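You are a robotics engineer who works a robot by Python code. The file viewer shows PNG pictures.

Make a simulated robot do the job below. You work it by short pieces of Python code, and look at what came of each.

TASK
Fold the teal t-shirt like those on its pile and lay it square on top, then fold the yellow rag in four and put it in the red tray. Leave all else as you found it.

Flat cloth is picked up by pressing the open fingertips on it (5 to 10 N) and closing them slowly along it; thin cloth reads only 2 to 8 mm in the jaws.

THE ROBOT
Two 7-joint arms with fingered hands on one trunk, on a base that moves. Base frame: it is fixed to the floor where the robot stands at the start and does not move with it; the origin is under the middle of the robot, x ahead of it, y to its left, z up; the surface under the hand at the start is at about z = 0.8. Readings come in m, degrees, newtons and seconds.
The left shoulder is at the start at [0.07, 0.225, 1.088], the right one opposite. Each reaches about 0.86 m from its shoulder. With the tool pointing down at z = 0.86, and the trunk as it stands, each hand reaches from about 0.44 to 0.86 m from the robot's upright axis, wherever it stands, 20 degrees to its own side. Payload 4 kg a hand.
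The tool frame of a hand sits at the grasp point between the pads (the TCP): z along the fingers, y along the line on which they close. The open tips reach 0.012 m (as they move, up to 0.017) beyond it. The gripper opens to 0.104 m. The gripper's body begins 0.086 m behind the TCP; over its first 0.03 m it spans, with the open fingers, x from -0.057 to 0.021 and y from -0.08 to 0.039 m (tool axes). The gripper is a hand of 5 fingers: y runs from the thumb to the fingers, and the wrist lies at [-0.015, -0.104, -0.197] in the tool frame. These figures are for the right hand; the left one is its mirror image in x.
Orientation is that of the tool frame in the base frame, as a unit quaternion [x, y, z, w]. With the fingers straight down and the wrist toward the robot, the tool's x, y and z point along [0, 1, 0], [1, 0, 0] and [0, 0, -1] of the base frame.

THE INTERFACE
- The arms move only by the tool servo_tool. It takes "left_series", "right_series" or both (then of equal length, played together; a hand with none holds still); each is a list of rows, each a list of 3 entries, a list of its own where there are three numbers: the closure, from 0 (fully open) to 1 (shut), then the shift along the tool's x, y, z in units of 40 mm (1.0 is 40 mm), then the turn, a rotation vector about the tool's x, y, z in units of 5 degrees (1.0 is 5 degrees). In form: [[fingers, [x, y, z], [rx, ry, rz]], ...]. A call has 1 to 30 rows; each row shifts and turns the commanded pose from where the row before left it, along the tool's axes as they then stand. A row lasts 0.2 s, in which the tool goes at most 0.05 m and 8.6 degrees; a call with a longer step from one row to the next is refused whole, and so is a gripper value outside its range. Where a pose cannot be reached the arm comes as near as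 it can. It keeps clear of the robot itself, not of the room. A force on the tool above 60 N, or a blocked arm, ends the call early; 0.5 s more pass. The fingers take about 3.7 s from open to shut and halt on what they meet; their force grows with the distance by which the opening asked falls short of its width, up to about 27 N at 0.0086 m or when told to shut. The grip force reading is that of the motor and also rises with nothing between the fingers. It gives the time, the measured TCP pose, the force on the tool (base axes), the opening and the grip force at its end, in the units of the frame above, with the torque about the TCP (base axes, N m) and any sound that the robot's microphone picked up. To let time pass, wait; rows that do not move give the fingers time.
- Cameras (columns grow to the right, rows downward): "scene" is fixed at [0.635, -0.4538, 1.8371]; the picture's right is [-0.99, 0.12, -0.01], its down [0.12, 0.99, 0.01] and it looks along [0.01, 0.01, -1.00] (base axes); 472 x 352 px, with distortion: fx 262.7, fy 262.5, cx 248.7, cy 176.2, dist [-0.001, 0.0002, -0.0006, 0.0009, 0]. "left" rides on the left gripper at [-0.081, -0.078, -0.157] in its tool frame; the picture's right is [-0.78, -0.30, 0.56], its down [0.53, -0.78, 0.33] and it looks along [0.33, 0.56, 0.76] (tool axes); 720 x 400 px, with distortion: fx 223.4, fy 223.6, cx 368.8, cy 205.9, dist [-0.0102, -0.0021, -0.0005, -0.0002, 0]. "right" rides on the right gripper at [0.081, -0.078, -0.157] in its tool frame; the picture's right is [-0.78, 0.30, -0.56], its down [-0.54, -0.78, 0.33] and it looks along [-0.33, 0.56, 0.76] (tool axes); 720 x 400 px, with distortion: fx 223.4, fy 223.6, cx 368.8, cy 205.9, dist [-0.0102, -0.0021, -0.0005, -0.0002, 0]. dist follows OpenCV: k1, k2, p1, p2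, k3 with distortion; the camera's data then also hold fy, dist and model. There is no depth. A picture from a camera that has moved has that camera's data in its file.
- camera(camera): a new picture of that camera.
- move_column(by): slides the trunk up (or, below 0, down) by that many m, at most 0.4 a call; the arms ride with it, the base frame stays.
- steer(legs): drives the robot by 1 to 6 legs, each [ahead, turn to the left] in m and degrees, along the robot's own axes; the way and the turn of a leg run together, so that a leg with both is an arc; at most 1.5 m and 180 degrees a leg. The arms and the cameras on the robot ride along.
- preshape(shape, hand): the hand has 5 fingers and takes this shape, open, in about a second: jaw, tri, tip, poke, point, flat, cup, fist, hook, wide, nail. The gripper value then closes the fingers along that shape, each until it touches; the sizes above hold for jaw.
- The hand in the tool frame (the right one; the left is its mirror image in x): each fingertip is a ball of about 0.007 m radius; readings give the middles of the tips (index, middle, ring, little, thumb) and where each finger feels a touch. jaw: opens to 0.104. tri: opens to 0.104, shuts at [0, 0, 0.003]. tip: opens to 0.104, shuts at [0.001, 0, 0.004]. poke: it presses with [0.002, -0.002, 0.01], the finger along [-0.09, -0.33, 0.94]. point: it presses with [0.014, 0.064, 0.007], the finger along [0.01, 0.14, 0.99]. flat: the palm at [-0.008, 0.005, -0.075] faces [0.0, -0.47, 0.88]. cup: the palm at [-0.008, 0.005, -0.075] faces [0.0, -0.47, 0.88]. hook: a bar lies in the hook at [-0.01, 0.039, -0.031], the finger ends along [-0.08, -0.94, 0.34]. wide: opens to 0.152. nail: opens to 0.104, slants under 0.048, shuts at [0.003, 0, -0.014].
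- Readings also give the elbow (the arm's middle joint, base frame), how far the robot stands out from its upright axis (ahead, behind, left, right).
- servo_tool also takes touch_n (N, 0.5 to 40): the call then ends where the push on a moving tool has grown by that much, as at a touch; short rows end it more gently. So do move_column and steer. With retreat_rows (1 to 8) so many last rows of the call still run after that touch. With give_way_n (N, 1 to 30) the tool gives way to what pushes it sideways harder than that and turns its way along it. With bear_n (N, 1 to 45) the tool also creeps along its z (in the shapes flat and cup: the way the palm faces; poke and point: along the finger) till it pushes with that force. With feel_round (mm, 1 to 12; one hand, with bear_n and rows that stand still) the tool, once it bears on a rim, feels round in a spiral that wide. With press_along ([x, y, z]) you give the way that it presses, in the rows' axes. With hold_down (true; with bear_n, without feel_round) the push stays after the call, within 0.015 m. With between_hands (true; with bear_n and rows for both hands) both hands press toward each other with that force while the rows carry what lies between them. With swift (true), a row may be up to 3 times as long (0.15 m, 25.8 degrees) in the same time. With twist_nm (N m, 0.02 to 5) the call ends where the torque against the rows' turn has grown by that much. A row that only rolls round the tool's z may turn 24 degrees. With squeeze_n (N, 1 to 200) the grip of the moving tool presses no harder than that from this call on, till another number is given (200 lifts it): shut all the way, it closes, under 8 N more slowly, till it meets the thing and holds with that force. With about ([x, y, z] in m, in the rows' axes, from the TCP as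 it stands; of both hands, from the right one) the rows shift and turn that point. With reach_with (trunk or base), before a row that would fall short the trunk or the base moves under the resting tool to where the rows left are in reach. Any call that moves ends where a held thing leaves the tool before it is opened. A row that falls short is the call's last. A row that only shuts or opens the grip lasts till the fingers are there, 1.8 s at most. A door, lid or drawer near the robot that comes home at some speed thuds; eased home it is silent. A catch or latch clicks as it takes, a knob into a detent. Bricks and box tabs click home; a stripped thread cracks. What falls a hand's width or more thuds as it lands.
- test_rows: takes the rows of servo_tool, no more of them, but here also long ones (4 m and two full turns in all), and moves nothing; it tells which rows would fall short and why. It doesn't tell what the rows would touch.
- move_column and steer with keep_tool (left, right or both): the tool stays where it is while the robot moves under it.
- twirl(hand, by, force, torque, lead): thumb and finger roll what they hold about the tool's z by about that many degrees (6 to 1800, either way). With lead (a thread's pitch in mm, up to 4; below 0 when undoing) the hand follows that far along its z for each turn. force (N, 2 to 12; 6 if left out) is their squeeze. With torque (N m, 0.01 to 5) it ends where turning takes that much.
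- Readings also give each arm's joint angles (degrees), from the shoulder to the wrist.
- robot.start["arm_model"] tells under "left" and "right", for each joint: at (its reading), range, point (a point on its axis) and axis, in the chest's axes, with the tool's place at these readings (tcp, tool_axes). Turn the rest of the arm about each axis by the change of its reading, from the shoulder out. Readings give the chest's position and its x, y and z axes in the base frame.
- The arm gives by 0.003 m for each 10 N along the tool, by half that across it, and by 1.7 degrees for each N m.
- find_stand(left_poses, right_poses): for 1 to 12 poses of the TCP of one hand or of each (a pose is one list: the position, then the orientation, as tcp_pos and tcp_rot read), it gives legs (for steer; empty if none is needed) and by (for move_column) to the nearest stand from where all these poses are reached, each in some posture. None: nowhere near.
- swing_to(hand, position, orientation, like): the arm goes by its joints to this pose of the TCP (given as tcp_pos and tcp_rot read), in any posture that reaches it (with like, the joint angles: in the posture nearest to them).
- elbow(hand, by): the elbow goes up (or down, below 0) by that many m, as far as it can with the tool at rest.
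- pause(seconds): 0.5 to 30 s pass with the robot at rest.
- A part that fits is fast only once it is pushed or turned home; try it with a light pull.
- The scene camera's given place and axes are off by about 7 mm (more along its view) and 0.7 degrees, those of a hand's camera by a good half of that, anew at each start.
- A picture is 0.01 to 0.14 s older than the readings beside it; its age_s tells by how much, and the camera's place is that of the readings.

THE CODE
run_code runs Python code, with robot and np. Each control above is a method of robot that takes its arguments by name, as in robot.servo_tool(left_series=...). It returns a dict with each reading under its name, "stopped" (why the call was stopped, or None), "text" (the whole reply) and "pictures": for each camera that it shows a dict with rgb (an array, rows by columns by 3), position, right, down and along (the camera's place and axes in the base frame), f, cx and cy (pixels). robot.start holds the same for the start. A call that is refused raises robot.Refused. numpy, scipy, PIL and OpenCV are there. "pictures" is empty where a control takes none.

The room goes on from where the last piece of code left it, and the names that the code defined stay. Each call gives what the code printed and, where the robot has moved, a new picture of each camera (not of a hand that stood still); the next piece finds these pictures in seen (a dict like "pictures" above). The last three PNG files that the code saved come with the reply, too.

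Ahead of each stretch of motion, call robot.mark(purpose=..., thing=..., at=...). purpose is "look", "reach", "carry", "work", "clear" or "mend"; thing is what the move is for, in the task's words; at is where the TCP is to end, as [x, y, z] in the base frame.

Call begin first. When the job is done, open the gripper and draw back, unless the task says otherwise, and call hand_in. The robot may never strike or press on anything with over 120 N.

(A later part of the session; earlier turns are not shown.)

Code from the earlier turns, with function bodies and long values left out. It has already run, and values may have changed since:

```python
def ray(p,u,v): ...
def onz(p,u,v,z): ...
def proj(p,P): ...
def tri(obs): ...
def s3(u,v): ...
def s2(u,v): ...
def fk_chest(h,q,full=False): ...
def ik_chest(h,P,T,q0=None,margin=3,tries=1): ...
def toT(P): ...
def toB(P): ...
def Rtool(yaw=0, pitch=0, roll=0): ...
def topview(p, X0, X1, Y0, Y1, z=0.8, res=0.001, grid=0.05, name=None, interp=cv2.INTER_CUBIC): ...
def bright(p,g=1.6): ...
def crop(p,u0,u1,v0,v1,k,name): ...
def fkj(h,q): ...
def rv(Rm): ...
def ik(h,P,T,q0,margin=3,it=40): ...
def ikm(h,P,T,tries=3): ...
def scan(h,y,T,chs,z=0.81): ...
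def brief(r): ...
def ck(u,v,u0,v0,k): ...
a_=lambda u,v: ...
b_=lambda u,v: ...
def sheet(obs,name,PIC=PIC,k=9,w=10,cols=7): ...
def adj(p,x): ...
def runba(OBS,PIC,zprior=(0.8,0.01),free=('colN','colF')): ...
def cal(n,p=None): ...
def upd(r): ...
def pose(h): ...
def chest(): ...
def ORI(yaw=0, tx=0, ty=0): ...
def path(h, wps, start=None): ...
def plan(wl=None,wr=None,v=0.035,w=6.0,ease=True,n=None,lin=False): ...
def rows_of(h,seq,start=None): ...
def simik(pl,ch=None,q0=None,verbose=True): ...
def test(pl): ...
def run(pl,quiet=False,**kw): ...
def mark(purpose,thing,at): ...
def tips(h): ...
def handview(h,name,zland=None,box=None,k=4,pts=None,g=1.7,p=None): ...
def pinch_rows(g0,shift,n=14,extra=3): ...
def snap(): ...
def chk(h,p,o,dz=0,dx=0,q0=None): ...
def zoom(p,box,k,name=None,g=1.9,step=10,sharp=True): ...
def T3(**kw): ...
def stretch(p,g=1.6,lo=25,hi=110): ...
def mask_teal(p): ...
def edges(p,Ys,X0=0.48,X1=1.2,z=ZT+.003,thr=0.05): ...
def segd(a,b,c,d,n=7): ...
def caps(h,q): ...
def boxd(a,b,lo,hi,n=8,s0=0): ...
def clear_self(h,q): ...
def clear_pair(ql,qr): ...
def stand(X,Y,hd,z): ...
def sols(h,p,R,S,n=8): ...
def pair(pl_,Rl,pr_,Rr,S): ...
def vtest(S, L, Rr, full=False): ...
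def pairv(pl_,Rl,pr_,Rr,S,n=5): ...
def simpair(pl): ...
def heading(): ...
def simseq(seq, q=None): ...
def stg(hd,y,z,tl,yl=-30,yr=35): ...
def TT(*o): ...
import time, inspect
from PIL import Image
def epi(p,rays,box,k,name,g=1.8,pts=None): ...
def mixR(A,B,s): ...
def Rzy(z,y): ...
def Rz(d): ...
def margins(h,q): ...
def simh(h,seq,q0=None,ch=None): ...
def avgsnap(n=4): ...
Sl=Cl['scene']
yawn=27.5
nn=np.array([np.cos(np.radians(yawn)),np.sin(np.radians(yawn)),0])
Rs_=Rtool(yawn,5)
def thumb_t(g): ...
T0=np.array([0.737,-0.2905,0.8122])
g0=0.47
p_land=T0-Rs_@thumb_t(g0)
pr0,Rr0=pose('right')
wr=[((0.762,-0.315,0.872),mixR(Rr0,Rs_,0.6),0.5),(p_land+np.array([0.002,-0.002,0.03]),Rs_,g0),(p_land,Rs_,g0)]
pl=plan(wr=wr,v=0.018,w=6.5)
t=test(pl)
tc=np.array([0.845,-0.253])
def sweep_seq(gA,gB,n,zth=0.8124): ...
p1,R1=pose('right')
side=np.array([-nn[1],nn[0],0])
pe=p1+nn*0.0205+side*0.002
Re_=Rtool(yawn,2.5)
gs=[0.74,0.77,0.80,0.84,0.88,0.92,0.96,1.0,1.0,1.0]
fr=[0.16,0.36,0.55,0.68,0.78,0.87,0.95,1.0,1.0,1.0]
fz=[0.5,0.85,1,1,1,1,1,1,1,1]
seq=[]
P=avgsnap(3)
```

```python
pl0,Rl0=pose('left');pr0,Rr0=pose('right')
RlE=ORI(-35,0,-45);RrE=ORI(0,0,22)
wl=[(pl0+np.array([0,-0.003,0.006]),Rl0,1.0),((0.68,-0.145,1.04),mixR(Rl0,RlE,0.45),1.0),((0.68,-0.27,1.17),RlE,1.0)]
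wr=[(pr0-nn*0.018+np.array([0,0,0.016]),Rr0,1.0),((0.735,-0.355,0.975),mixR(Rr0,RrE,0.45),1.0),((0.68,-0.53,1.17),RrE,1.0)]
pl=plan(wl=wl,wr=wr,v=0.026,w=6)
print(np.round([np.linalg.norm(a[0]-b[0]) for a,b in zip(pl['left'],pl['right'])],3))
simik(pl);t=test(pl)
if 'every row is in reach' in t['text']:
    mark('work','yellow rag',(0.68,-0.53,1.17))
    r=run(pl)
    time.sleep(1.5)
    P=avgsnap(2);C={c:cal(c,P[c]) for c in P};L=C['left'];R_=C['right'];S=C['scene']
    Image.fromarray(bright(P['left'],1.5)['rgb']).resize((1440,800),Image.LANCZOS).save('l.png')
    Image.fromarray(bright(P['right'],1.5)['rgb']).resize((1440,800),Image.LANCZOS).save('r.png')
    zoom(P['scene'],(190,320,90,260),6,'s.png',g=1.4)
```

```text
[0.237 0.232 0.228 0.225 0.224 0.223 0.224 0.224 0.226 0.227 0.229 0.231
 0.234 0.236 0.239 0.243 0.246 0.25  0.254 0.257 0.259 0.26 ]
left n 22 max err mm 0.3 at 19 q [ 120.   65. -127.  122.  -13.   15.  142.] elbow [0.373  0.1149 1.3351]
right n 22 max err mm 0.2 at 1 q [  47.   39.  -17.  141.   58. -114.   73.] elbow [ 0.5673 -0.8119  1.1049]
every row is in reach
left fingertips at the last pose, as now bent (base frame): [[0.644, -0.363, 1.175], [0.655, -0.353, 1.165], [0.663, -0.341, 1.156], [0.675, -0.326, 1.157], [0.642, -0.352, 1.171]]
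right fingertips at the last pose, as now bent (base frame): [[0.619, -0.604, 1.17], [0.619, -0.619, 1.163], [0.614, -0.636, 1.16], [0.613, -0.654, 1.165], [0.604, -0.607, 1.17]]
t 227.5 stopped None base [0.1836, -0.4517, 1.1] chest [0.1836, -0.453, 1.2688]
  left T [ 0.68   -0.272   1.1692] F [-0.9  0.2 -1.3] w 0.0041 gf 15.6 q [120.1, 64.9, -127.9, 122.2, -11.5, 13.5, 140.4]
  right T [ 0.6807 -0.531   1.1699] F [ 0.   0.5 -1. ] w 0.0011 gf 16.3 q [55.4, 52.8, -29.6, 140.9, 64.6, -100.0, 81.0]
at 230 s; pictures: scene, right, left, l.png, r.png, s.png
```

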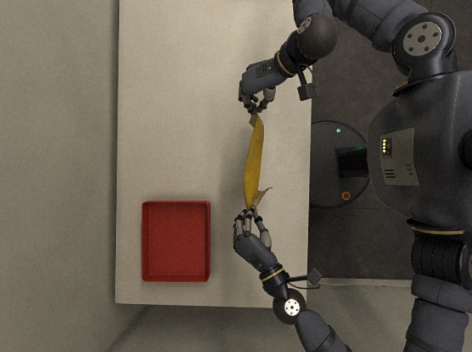

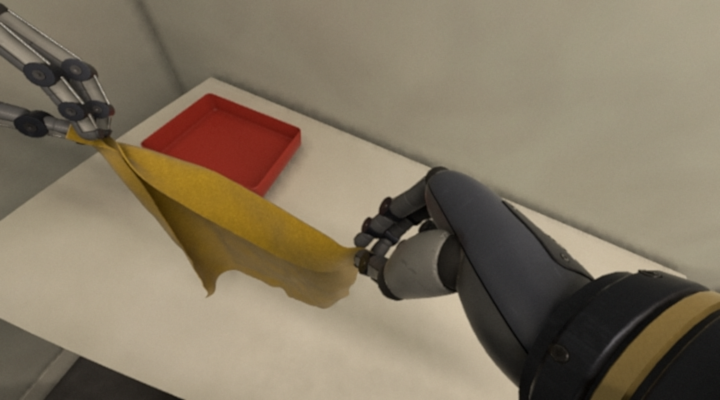

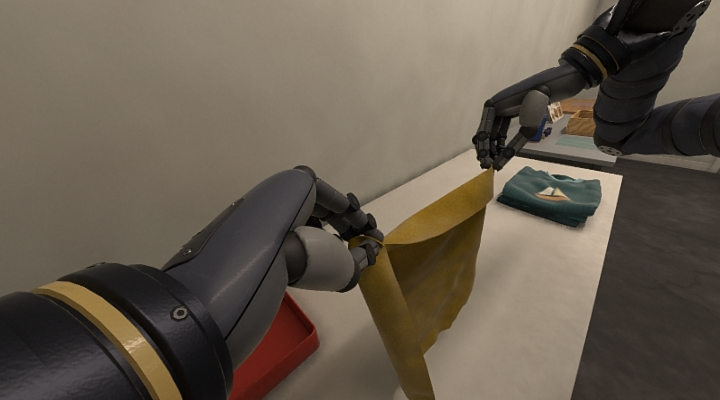

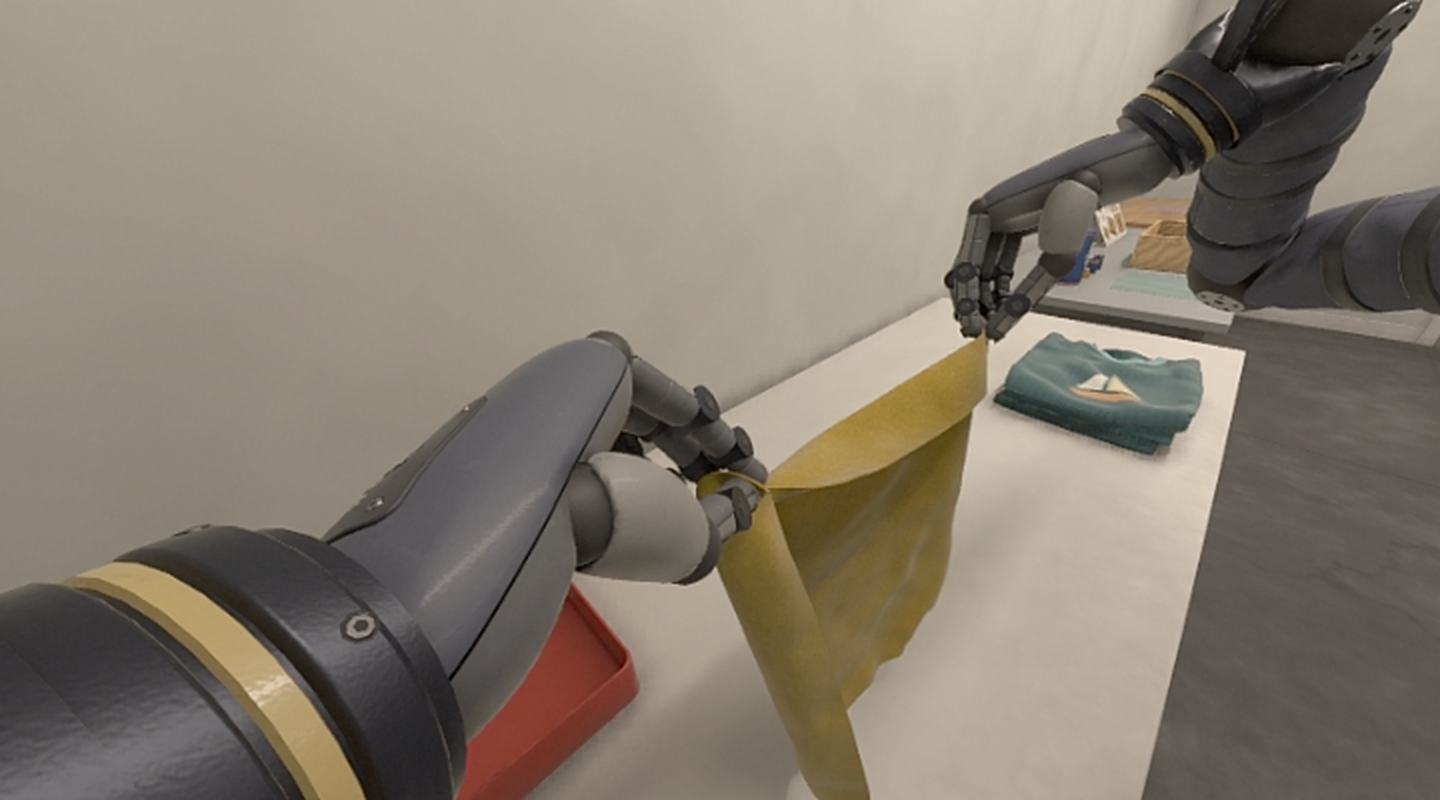

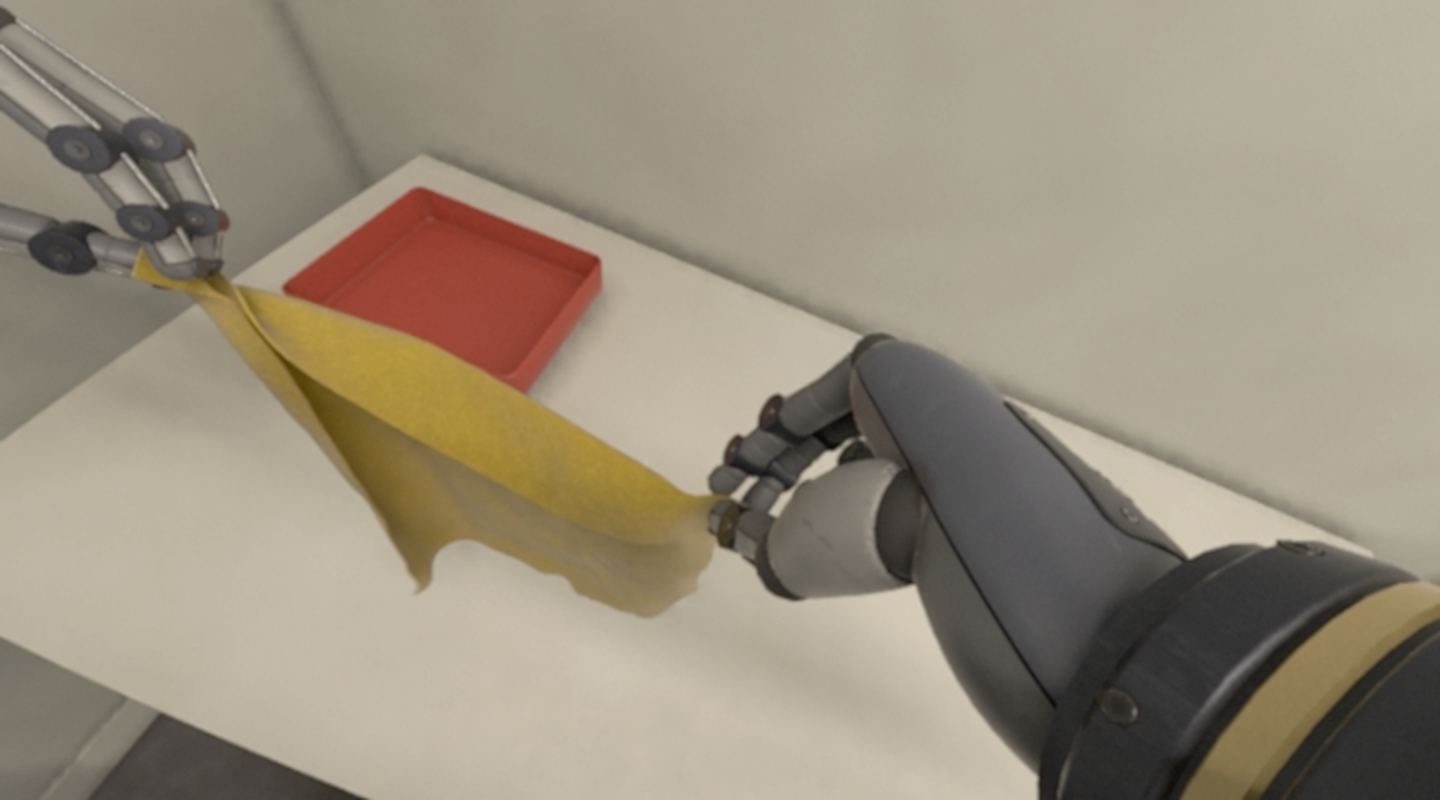

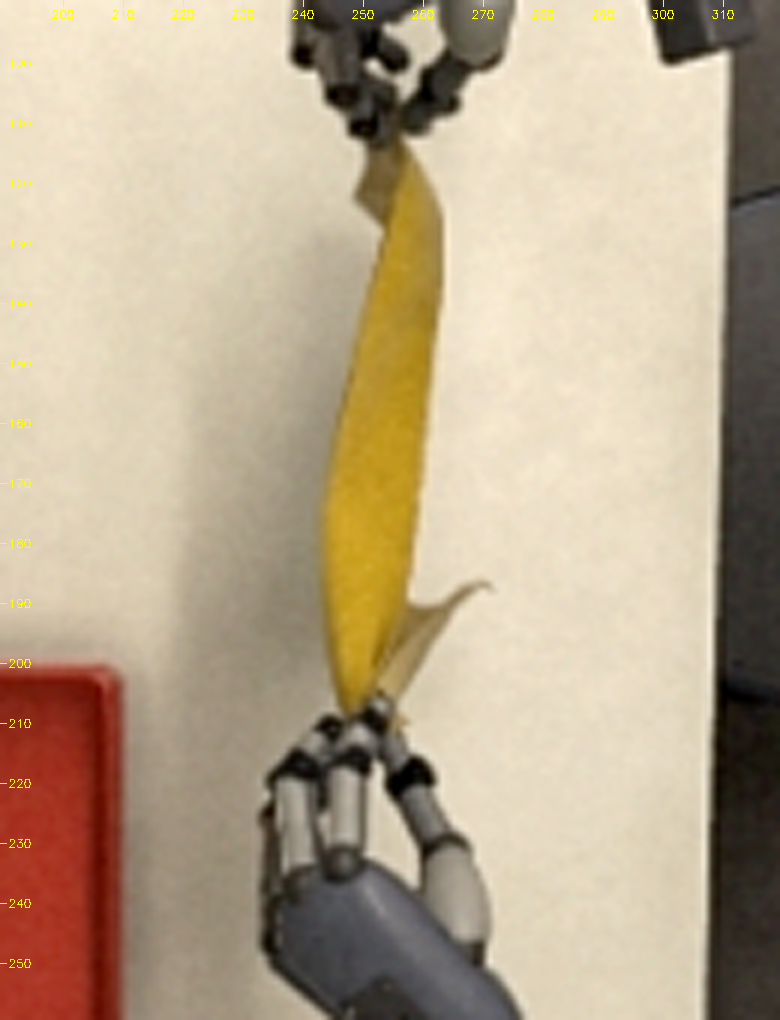

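```python
P=avgsnap(4);C={c:cal(c,P[c]) for c in P};L=C['left'];R_=C['right'];S=C['scene'];P_hang=P
zoom(R_,(180,400,200,330),6,'zr.png',g=1.3)
zoom(L,(340,520,140,400),4,'zl.png',g=1.4)
print('C1',TT((R_,206.5,297),(S,271.5,187.5)))
print('Dg',TT((R_,323,308),(S,249,122)),TT((R_,348,294),(S,249,122)))
for uv in [(206.5,297),(235,270),(283,288),(323,308),(348,294),(356,275)]:
    print(uv,[np.round(toT(onz(R_,*uv,z)),3) for z in (0.85,0.87,0.89)])
print(tips('right'),tips('left'))
a=topview(bright(Sl,1.2),0.78,1.14,-0.30,0.10,z=0.86,res=0.0007);b=topview(bright(S,1.2),0.78,1.14,-0.30,0.10,z=0.86,res=0.0007)
Image.fromarray(np.hstack([a,b])).save('t2.png')
```

```text
C1 (array([ 0.6134, -0.3167,  0.8699]), array([0.0016, 0.0016]))
Dg (array([ 0.6791, -0.5275,  0.9375]), array([0.0257, 0.0257])) (array([ 0.7018, -0.5497,  0.8897]), array([0.0004, 0.0004]))
(206.5, 297) [array([ 0.612, -0.308,  0.85 ]), array([ 0.612, -0.316,  0.87 ]), array([ 0.612, -0.325,  0.89 ])]
(235, 270) [array([ 0.672, -0.324,  0.85 ]), array([ 0.67 , -0.332,  0.87 ]), array([ 0.667, -0.339,  0.89 ])]
(283, 288) [array([ 0.675, -0.426,  0.85 ]), array([ 0.672, -0.429,  0.87 ]), array([ 0.669, -0.433,  0.89 ])]
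(323, 308) [array([ 0.668, -0.515,  0.85 ]), array([ 0.665, -0.515,  0.87 ]), array([ 0.663, -0.515,  0.89 ])]
(348, 294) [array([ 0.71 , -0.552,  0.85 ]), array([ 0.706, -0.551,  0.87 ]), array([ 0.702, -0.549,  0.89 ])]
(356, 275) [array([ 0.753, -0.555,  0.85 ]), array([ 0.747, -0.553,  0.87 ]), array([ 0.741, -0.552,  0.89 ])]
[[ 0.6884 -0.5226  1.1685]
 [ 0.6876 -0.5404  1.1631]
 [ 0.6829 -0.5574  1.1595]
 [ 0.6852 -0.5739  1.1658]
 [ 0.6746 -0.5291  1.1687]] [[ 0.6832 -0.283   1.1738]
 [ 0.6942 -0.2719  1.1644]
 [ 0.7002 -0.2584  1.1555]
 [ 0.7103 -0.2415  1.1567]
 [ 0.6809 -0.2711  1.1702]]
at 230 s; pictures: zr.png, zl.png, t2.png
```

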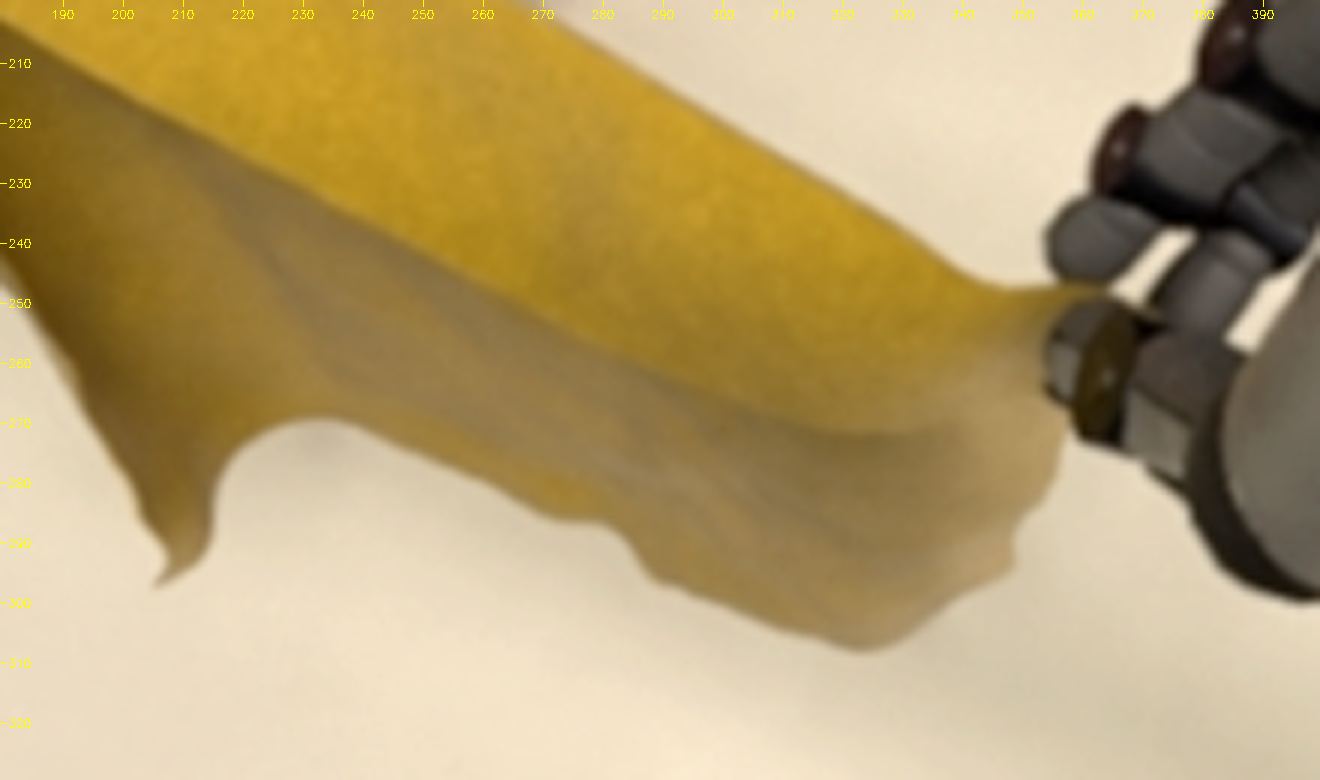

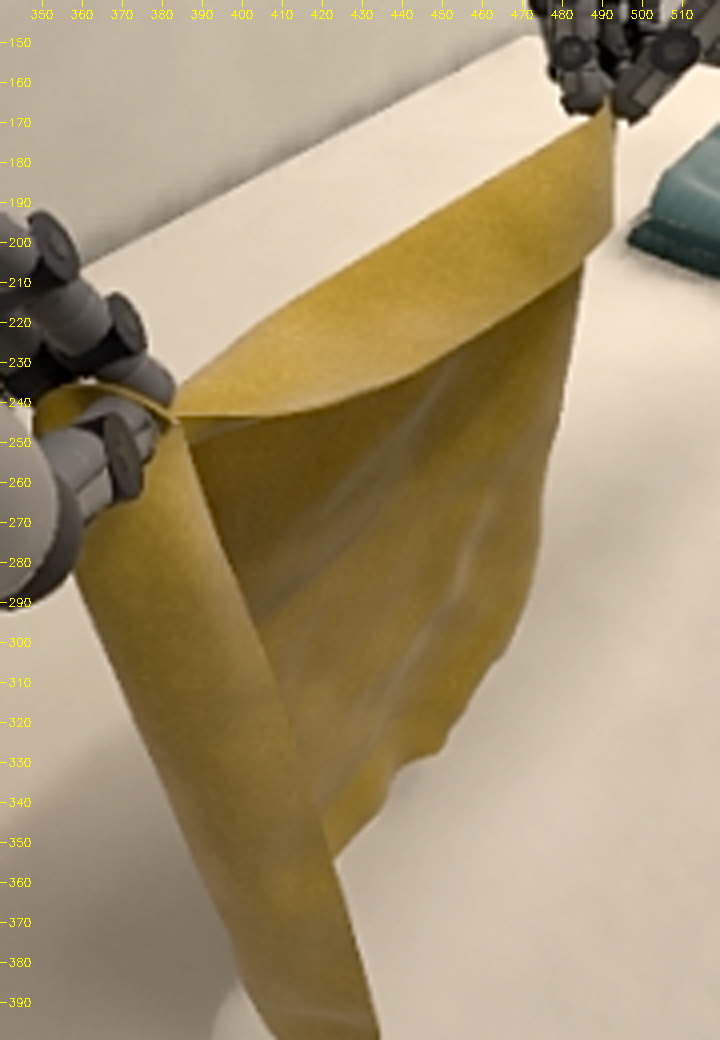

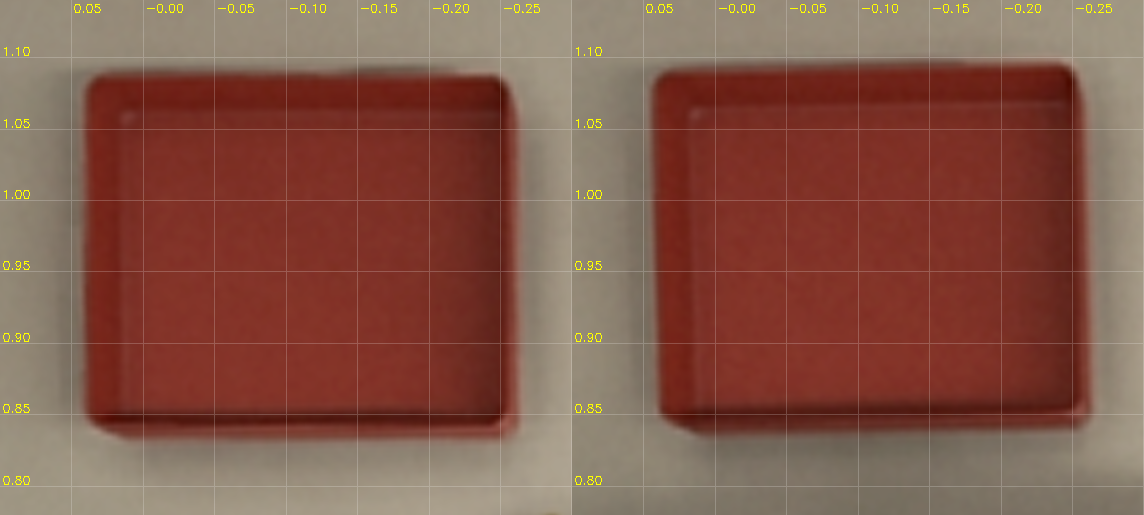

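```python
TRAY=np.array([[0.84,-0.262,0.79],[1.10,0.046,0.862]])
def env(h,g):
    s=1 if h=='right' else -1;yf=0.076-0.028*g;yt=-0.07+0.01*g;P=[]
    for x in np.linspace(-0.058,0.026,5):
        for z in (-0.13,-0.09,-0.06,-0.035): P.append((s*x,yf if z>-0.1 else 0.03,z));P.append((s*x,0.0 if z>-0.07 else -0.06,z if z<-0.07 else -0.07))
        P.append((s*x,0.067-0.05*g,0.011 if x>-0.035 else -0.008))
    for z,y in ((0.011,-0.067+0.052*g),(-0.03,-0.068+0.025*g),(-0.07,-0.075),(-0.11,-0.08)):
        for x in (-0.015,0.02): P.append((s*x,y,z))
    for c,rad in (((-0.015,-0.104,-0.197),0.05),((0.081,-0.078,-0.157),0.03)):
        for d in np.r_[np.eye(3),-np.eye(3)]: P.append(np.array([s*c[0],c[1],c[2]])+rad*d)
    return np.array(P)
def clear(pl,box=None):
    box=TRAY if box is None else box;out={}
    for h,seq in pl.items():
        ds=[];zs=[]
        for p,R,g in seq:
            E=env(h,g)@R.T+p;d=np.linalg.norm(np.maximum(0,np.maximum(box[0]-E,E-box[1])),axis=1);ds.append(d.min());zs.append(E[:,2].min())
        out[h]=('tray %.3f at %d'%(min(ds),int(np.argmin(ds))),'lowest %.3f'%min(zs))
    print(out)
RlE=ORI(-35,0,-45);RrE=ORI(0,0,22)
Rl2=ORI(-35,-10,-30);Rr2=ORI(5,-15,15)
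wl=[((0.625,-0.33,1.15),RlE,1.0),((0.59,-0.37,1.11),RlE,1.0),((0.615,-0.383,1.06),RlE,1.0),((0.71,-0.385,0.975),mixR(RlE,Rl2,0.4),1.0),((0.81,-0.385,0.895),mixR(RlE,Rl2,0.8),1.0),((0.885,-0.385,0.85),Rl2,1.0)]
wr=[((0.625,-0.608,1.135),RrE,1.0),((0.59,-0.653,1.085),RrE,1.0),((0.613,-0.666,1.035),RrE,1.0),((0.70,-0.668,0.955),mixR(RrE,Rr2,0.4),1.0),((0.79,-0.668,0.88),mixR(RrE,Rr2,0.8),1.0),((0.858,-0.668,0.84),Rr2,1.0)]
pl=plan(wl=wl,wr=wr,v=0.026,w=6)
print(np.round([np.linalg.norm(a[0]-b[0]) for a,b in zip(pl['left'],pl['right'])],3))
simik(pl);t=test(pl);clear(pl)
```

```text
[0.261 0.263 0.267 0.272 0.276 0.279 0.282 0.283 0.284 0.284 0.284 0.284
 0.284 0.284 0.284 0.284 0.284 0.284 0.284 0.284 0.284 0.284 0.284 0.284
 0.284 0.284 0.284]
left n 27 max err mm 0.2 at 1 q [  67.    5. -101.   32.  -27.   37.  131.] elbow [ 0.5726 -0.1414  1.1346]
right n 27 max err mm 42.8 at 7 q [ 25.  21.   3.  75.  35. -79.   1.] elbow [ 0.5009 -0.7394  0.9989]
right hand would fall short: row 3, 4, 5, 6, 7, 8, 9 (row 3: joint 4 at its end (1 is at the shoulder); short by 0.014 m and 0.0 degrees; another posture of the arm reaches the last pose; with reach_with the robot looks for a place from which the rows are in reach)
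left fingertips at the last pose, as now bent (base frame): [[0.832, -0.501, 0.851], [0.843, -0.489, 0.843], [0.851, -0.475, 0.837], [0.864, -0.462, 0.84], [0.832, -0.489, 0.851]]
right fingertips at the last pose, as now bent (base frame): [[0.777, -0.758, 0.835], [0.775, -0.776, 0.832], [0.77, -0.793, 0.831], [0.773, -0.81, 0.838], [0.764, -0.764, 0.84]]
{'left': ('tray 0.027 at 26', 'lowest 0.830'), 'right': ('tray 0.376 at 26', 'lowest 0.821')}
at 230 s; pictures: scene
```

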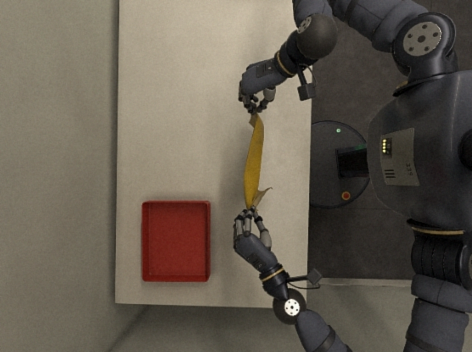

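```python
for Rm in (ORI(25,0,25),ORI(35,-5,30),ORI(20,-10,35)):
  Rl2=ORI(-35,-8,-25);Rr2=ORI(15,-12,15)
  wl=[((0.635,-0.33,1.145),RlE,1.0),((0.605,-0.372,1.105),RlE,1.0),((0.625,-0.388,1.06),RlE,1.0),((0.715,-0.39,0.975),mixR(RlE,Rl2,0.4),1.0),((0.815,-0.39,0.895),mixR(RlE,Rl2,0.8),1.0),((0.888,-0.39,0.85),Rl2,1.0)]
  wr=[((0.635,-0.608,1.13),mixR(RrE,Rm,0.65),1.0),((0.605,-0.655,1.08),Rm,1.0),((0.623,-0.671,1.035),Rm,1.0),((0.705,-0.673,0.955),mixR(Rm,Rr2,0.4),1.0),((0.795,-0.673,0.88),mixR(Rm,Rr2,0.8),1.0),((0.861,-0.673,0.84),Rr2,1.0)]
  pl=plan(wl=wl,wr=wr,v=0.026,w=6)
  simik(pl);t=test(pl);clear(pl)
```

```text
left n 26 max err mm 0.2 at 1 q [  71.    5. -111.   36.  -23.   30.  134.] elbow [ 0.5806 -0.1411  1.1542]
right n 26 max err mm 14.5 at 4 q [ 25.  33. -11.  73.  55. -67.  -4.] elbow [ 0.4965 -0.7983  1.0257]
right hand would fall short: row 3, 4, 5, 6, 7, 8, 9 (row 3: joint 4 at its end (1 is at the shoulder); short by 0.01 m and 2.0 degrees; another posture of the arm reaches the last pose; with reach_with the robot looks for a place from which the rows are in reach)
left fingertips at the last pose, as now bent (base frame): [[0.834, -0.506, 0.85], [0.846, -0.494, 0.844], [0.854, -0.48, 0.839], [0.867, -0.467, 0.844], [0.834, -0.494, 0.851]]
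right fingertips at the last pose, as now bent (base frame): [[0.778, -0.762, 0.836], [0.779, -0.78, 0.832], [0.777, -0.798, 0.831], [0.782, -0.814, 0.837], [0.766, -0.771, 0.839]]
{'left': ('tray 0.039 at 25', 'lowest 0.832'), 'right': ('tray 0.379 at 22', 'lowest 0.823')}
left n 26 max err mm 0.2 at 1 q [  71.    5. -111.   36.  -23.   30.  134.] elbow [ 0.5806 -0.1411  1.1542]
right n 26 max err mm 5.9 at 3 q [ 26.  37. -18.  73.  59. -64.  -2.] elbow [ 0.4985 -0.8145  1.0384]
right hand would fall short: row 4, 5, 6, 7 (row 4: joint 4 at its end (1 is at the shoulder); short by 0.025 m and 6.0 degrees; another posture of the arm reaches the last pose; with reach_with the robot looks for a place from which the rows are in reach)
left fingertips at the last pose, as now bent (base frame): [[0.834, -0.506, 0.851], [0.846, -0.494, 0.844], [0.854, -0.48, 0.839], [0.867, -0.466, 0.844], [0.834, -0.494, 0.851]]
right fingertips at the last pose, as now bent (base frame): [[0.778, -0.762, 0.836], [0.78, -0.78, 0.833], [0.777, -0.798, 0.831], [0.783, -0.814, 0.838], [0.766, -0.771, 0.839]]
{'left': ('tray 0.039 at 25', 'lowest 0.832'), 'right': ('tray 0.379 at 22', 'lowest 0.823')}
left n 26 max err mm 0.2 at 1 q [  71.    5. -111.   36.  -23.   30.  134.] elbow [ 0.5806 -0.1411  1.1542]
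right n 26 max err mm 4.0 at 3 q [ 26.  37. -18.  73.  59. -64.  -2.] elbow [ 0.4985 -0.8151  1.0389]
every row is in reach
left fingertips at the last pose, as now bent (base frame): [[0.834, -0.506, 0.85], [0.846, -0.494, 0.844], [0.854, -0.48, 0.839], [0.867, -0.467, 0.844], [0.834, -0.494, 0.851]]
right fingertips at the last pose, as now bent (base frame): [[0.778, -0.762, 0.836], [0.78, -0.78, 0.832], [0.777, -0.798, 0.831], [0.783, -0.814, 0.837], [0.766, -0.771, 0.839]]
{'left': ('tray 0.039 at 25', 'lowest 0.832'), 'right': ('tray 0.379 at 22', 'lowest 0.823')}
at 230 s; pictures: scene
```

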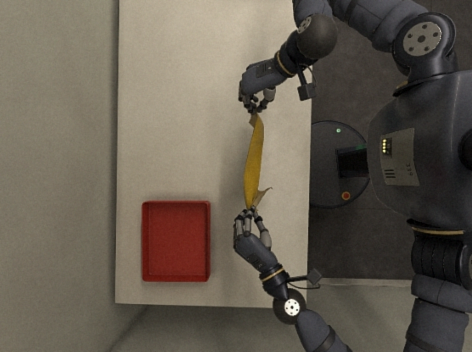

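```python
Rm=ORI(20,-12,35)
wl=[((0.65,-0.325,1.14),RlE,1.0),((0.615,-0.372,1.10),RlE,1.0),((0.632,-0.388,1.055),RlE,1.0),((0.725,-0.39,0.97),mixR(RlE,Rl2,0.4),1.0)]
wr=[((0.65,-0.603,1.125),mixR(RrE,Rm,0.65),1.0),((0.615,-0.655,1.075),Rm,1.0),((0.63,-0.671,1.03),Rm,1.0),((0.715,-0.673,0.95),mixR(Rm,Rr2,0.4),1.0)]
pl=plan(wl=wl,wr=wr,v=0.026,w=6)
simik(pl);t=test(pl)
def three():
    global P,C,L,R_,S
    P=avgsnap(2);C={c:cal(c,P[c]) for c in P};L=C['left'];R_=C['right'];S=C['scene']
    Image.fromarray(bright(P['left'],1.5)['rgb']).resize((1440,800),Image.LANCZOS).save('l.png')
    Image.fromarray(bright(P['right'],1.5)['rgb']).resize((1440,800),Image.LANCZOS).save('r.png')
    topview(bright(S,1.25),0.46,1.10,-0.85,-0.2,z=0.805,res=0.0007,name='s.png')
if 'every row is in reach' in t['text']:
    mark('work','yellow rag',(0.888,-0.39,0.85))
    r=run(pl);three()
```

```text
left n 17 max err mm 0.2 at 1 q [  85.   37. -117.  105.  -22.   -5.  138.] elbow [0.5212 0.024  1.2369]
right n 17 max err mm 0.2 at 2 q [ -8.  54.   7. 112.  79. -63.  10.] elbow [ 0.3676 -0.9071  1.076 ]
every row is in reach
left fingertips at the last pose, as now bent (base frame): [[0.673, -0.485, 0.973], [0.685, -0.475, 0.965], [0.692, -0.461, 0.958], [0.705, -0.447, 0.96], [0.672, -0.474, 0.971]]
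right fingertips at the last pose, as now bent (base frame): [[0.633, -0.744, 0.949], [0.635, -0.76, 0.941], [0.633, -0.777, 0.936], [0.639, -0.795, 0.939], [0.62, -0.753, 0.949]]
t 233.6 stopped None base [0.1836, -0.4517, 1.1] chest [0.1839, -0.4528, 1.2706]
  left T [ 0.7243 -0.3885  0.9698] F [-0.7 -2.5 -0.6] w 0.0041 gf 16.3 q [84.7, 36.8, -116.9, 104.5, -19.9, -4.0, 134.9]
  right T [ 0.7144 -0.6715  0.9492] F [-3.2  4.1  0.3] w 0.0011 gf 15.5 q [41.4, 85.6, -67.6, 111.9, 102.4, -27.3, 9.6]
at 234 s; pictures: scene, right, left, l.png, r.png, s.png
```

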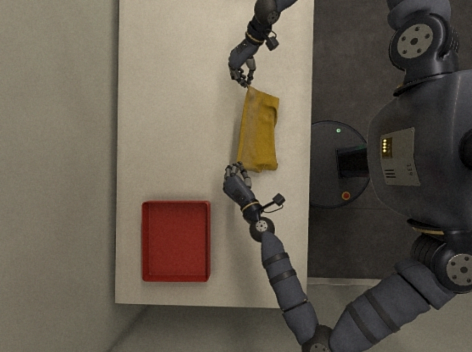

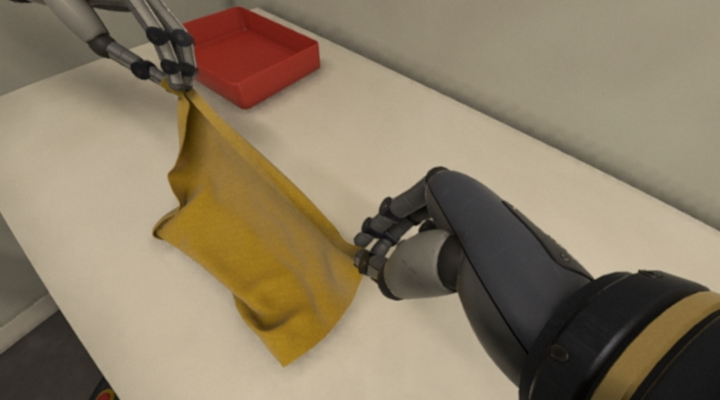

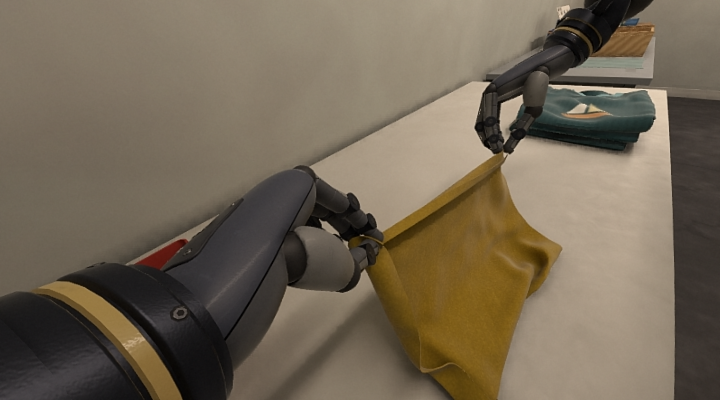

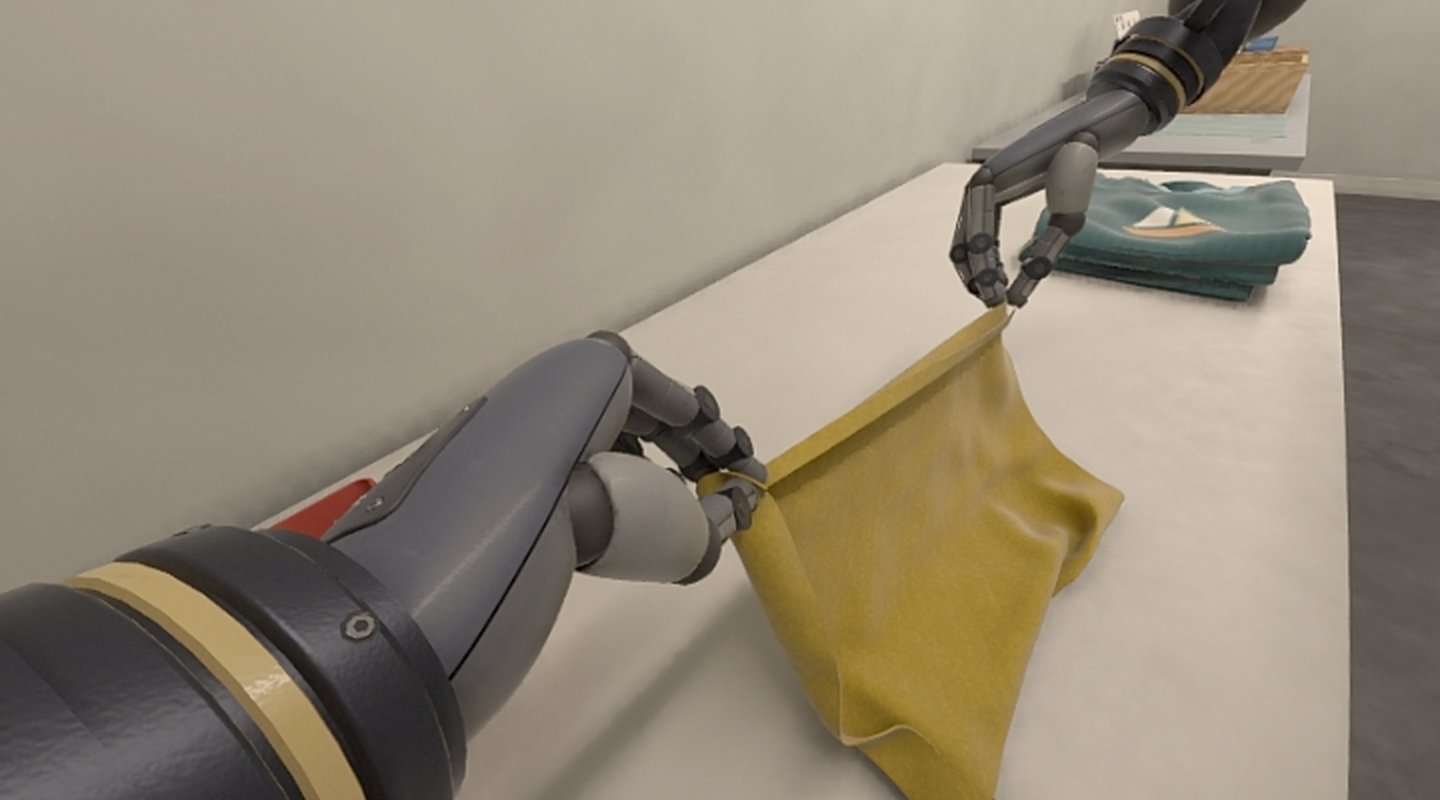

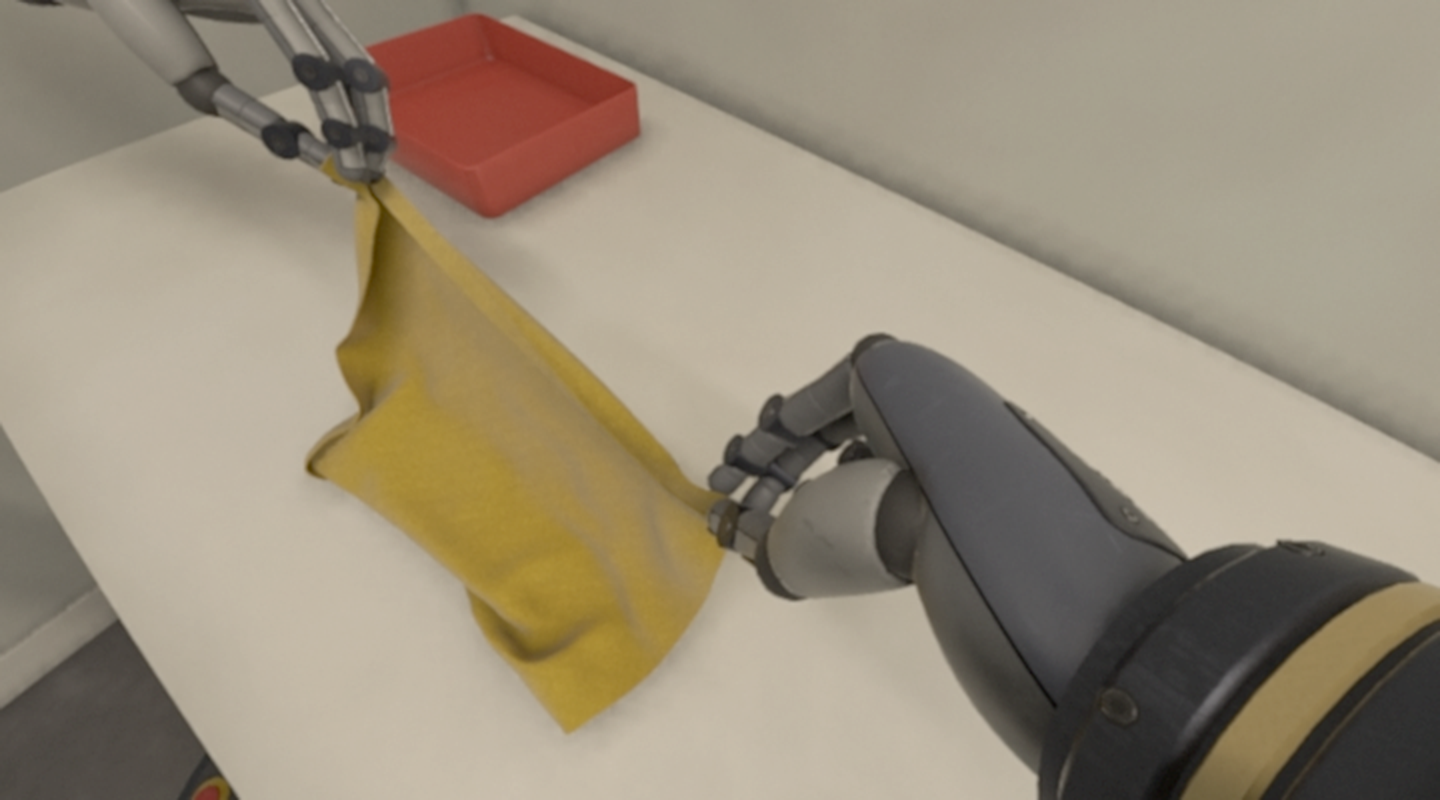

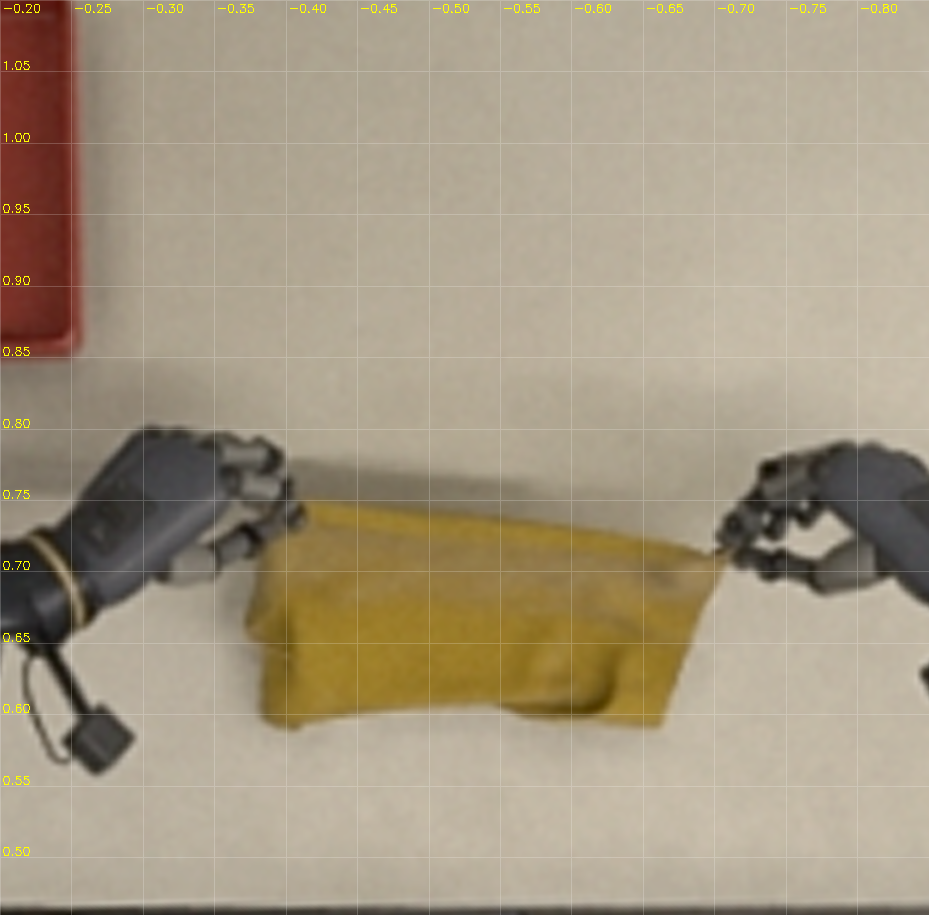

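```python
P=avgsnap(4);C={c:cal(c,P[c]) for c in P};L=C['left'];R_=C['right'];S=C['scene']
zoom(R_,(140,340,140,380),5,'zr.png',g=1.3)
zoom(L,(400,580,220,400),6,'zl.png',g=1.4)
topview(bright(R_,1.3),0.54,0.74,-0.72,-0.33,z=0.805,res=0.0004,name='t.png');
```

```text
at 234 s; pictures: zr.png, zl.png, t.png
```

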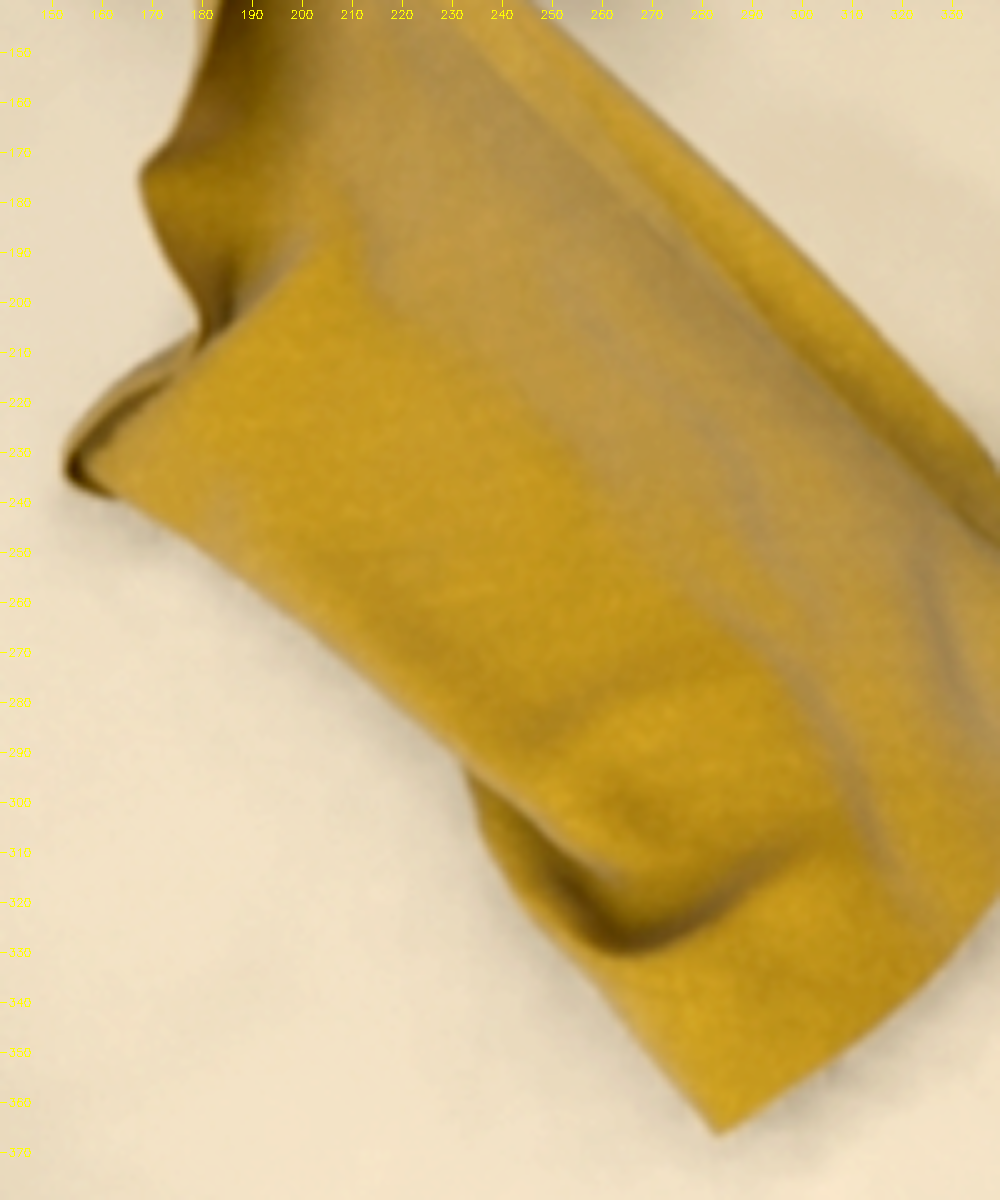

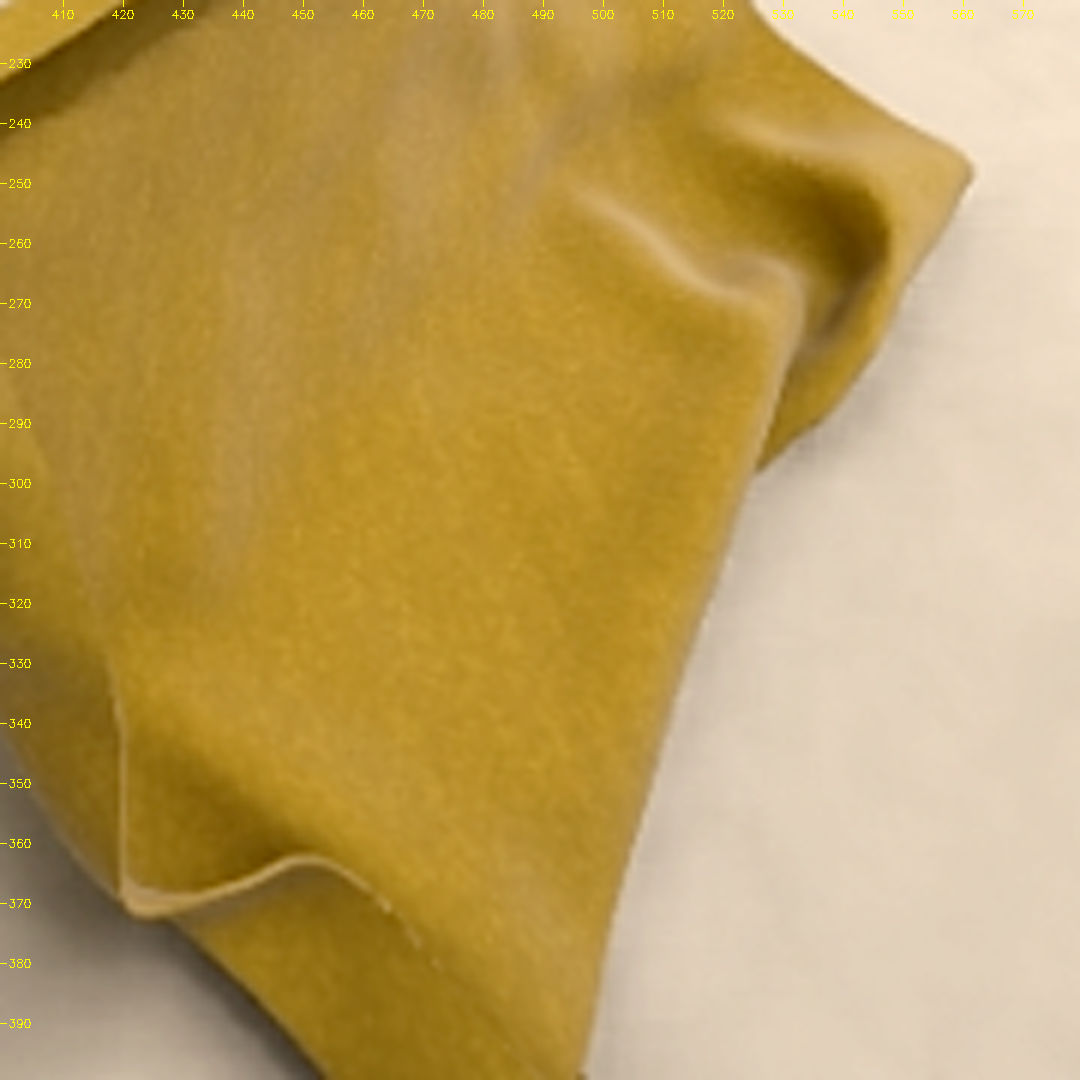

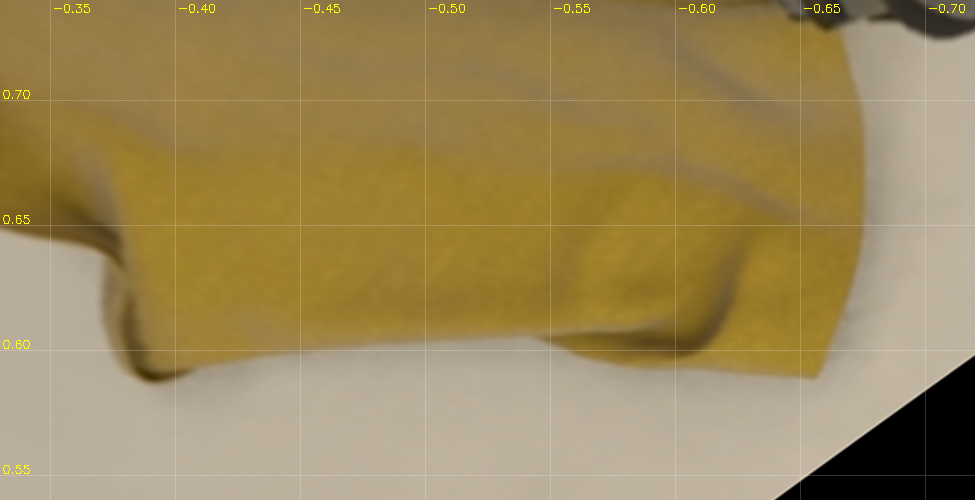

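```python
mark('work','yellow rag',pose('left')[0]+np.array([0.089,0.0125,0]))
r=upd(robot.steer(legs=[[0.09,0]]));brief(r);print(chest()[0],heading())
three()
```

```text
t 235.8 stopped None base [0.2726, -0.4506, 0.8] chest [0.2707, -0.4512, 1.2706]
  left T [ 0.8108 -0.377   0.9705] F [-0.8 -1.2 -2. ] w 0.0041 gf 16.1 q [84.7, 36.8, -116.9, 104.6, -19.9, -4.1, 134.9]
  right T [ 0.8005 -0.6598  0.95  ] F [-0.6  2.6  0.3] w 0.0011 gf 15.6 q [41.3, 85.7, -67.6, 112.0, 102.4, -27.2, 9.6]
[ 0.3237 -0.4148  1.2706] 7.974031821020672
at 236 s; pictures: scene, right, left, l.png, r.png, s.png
```

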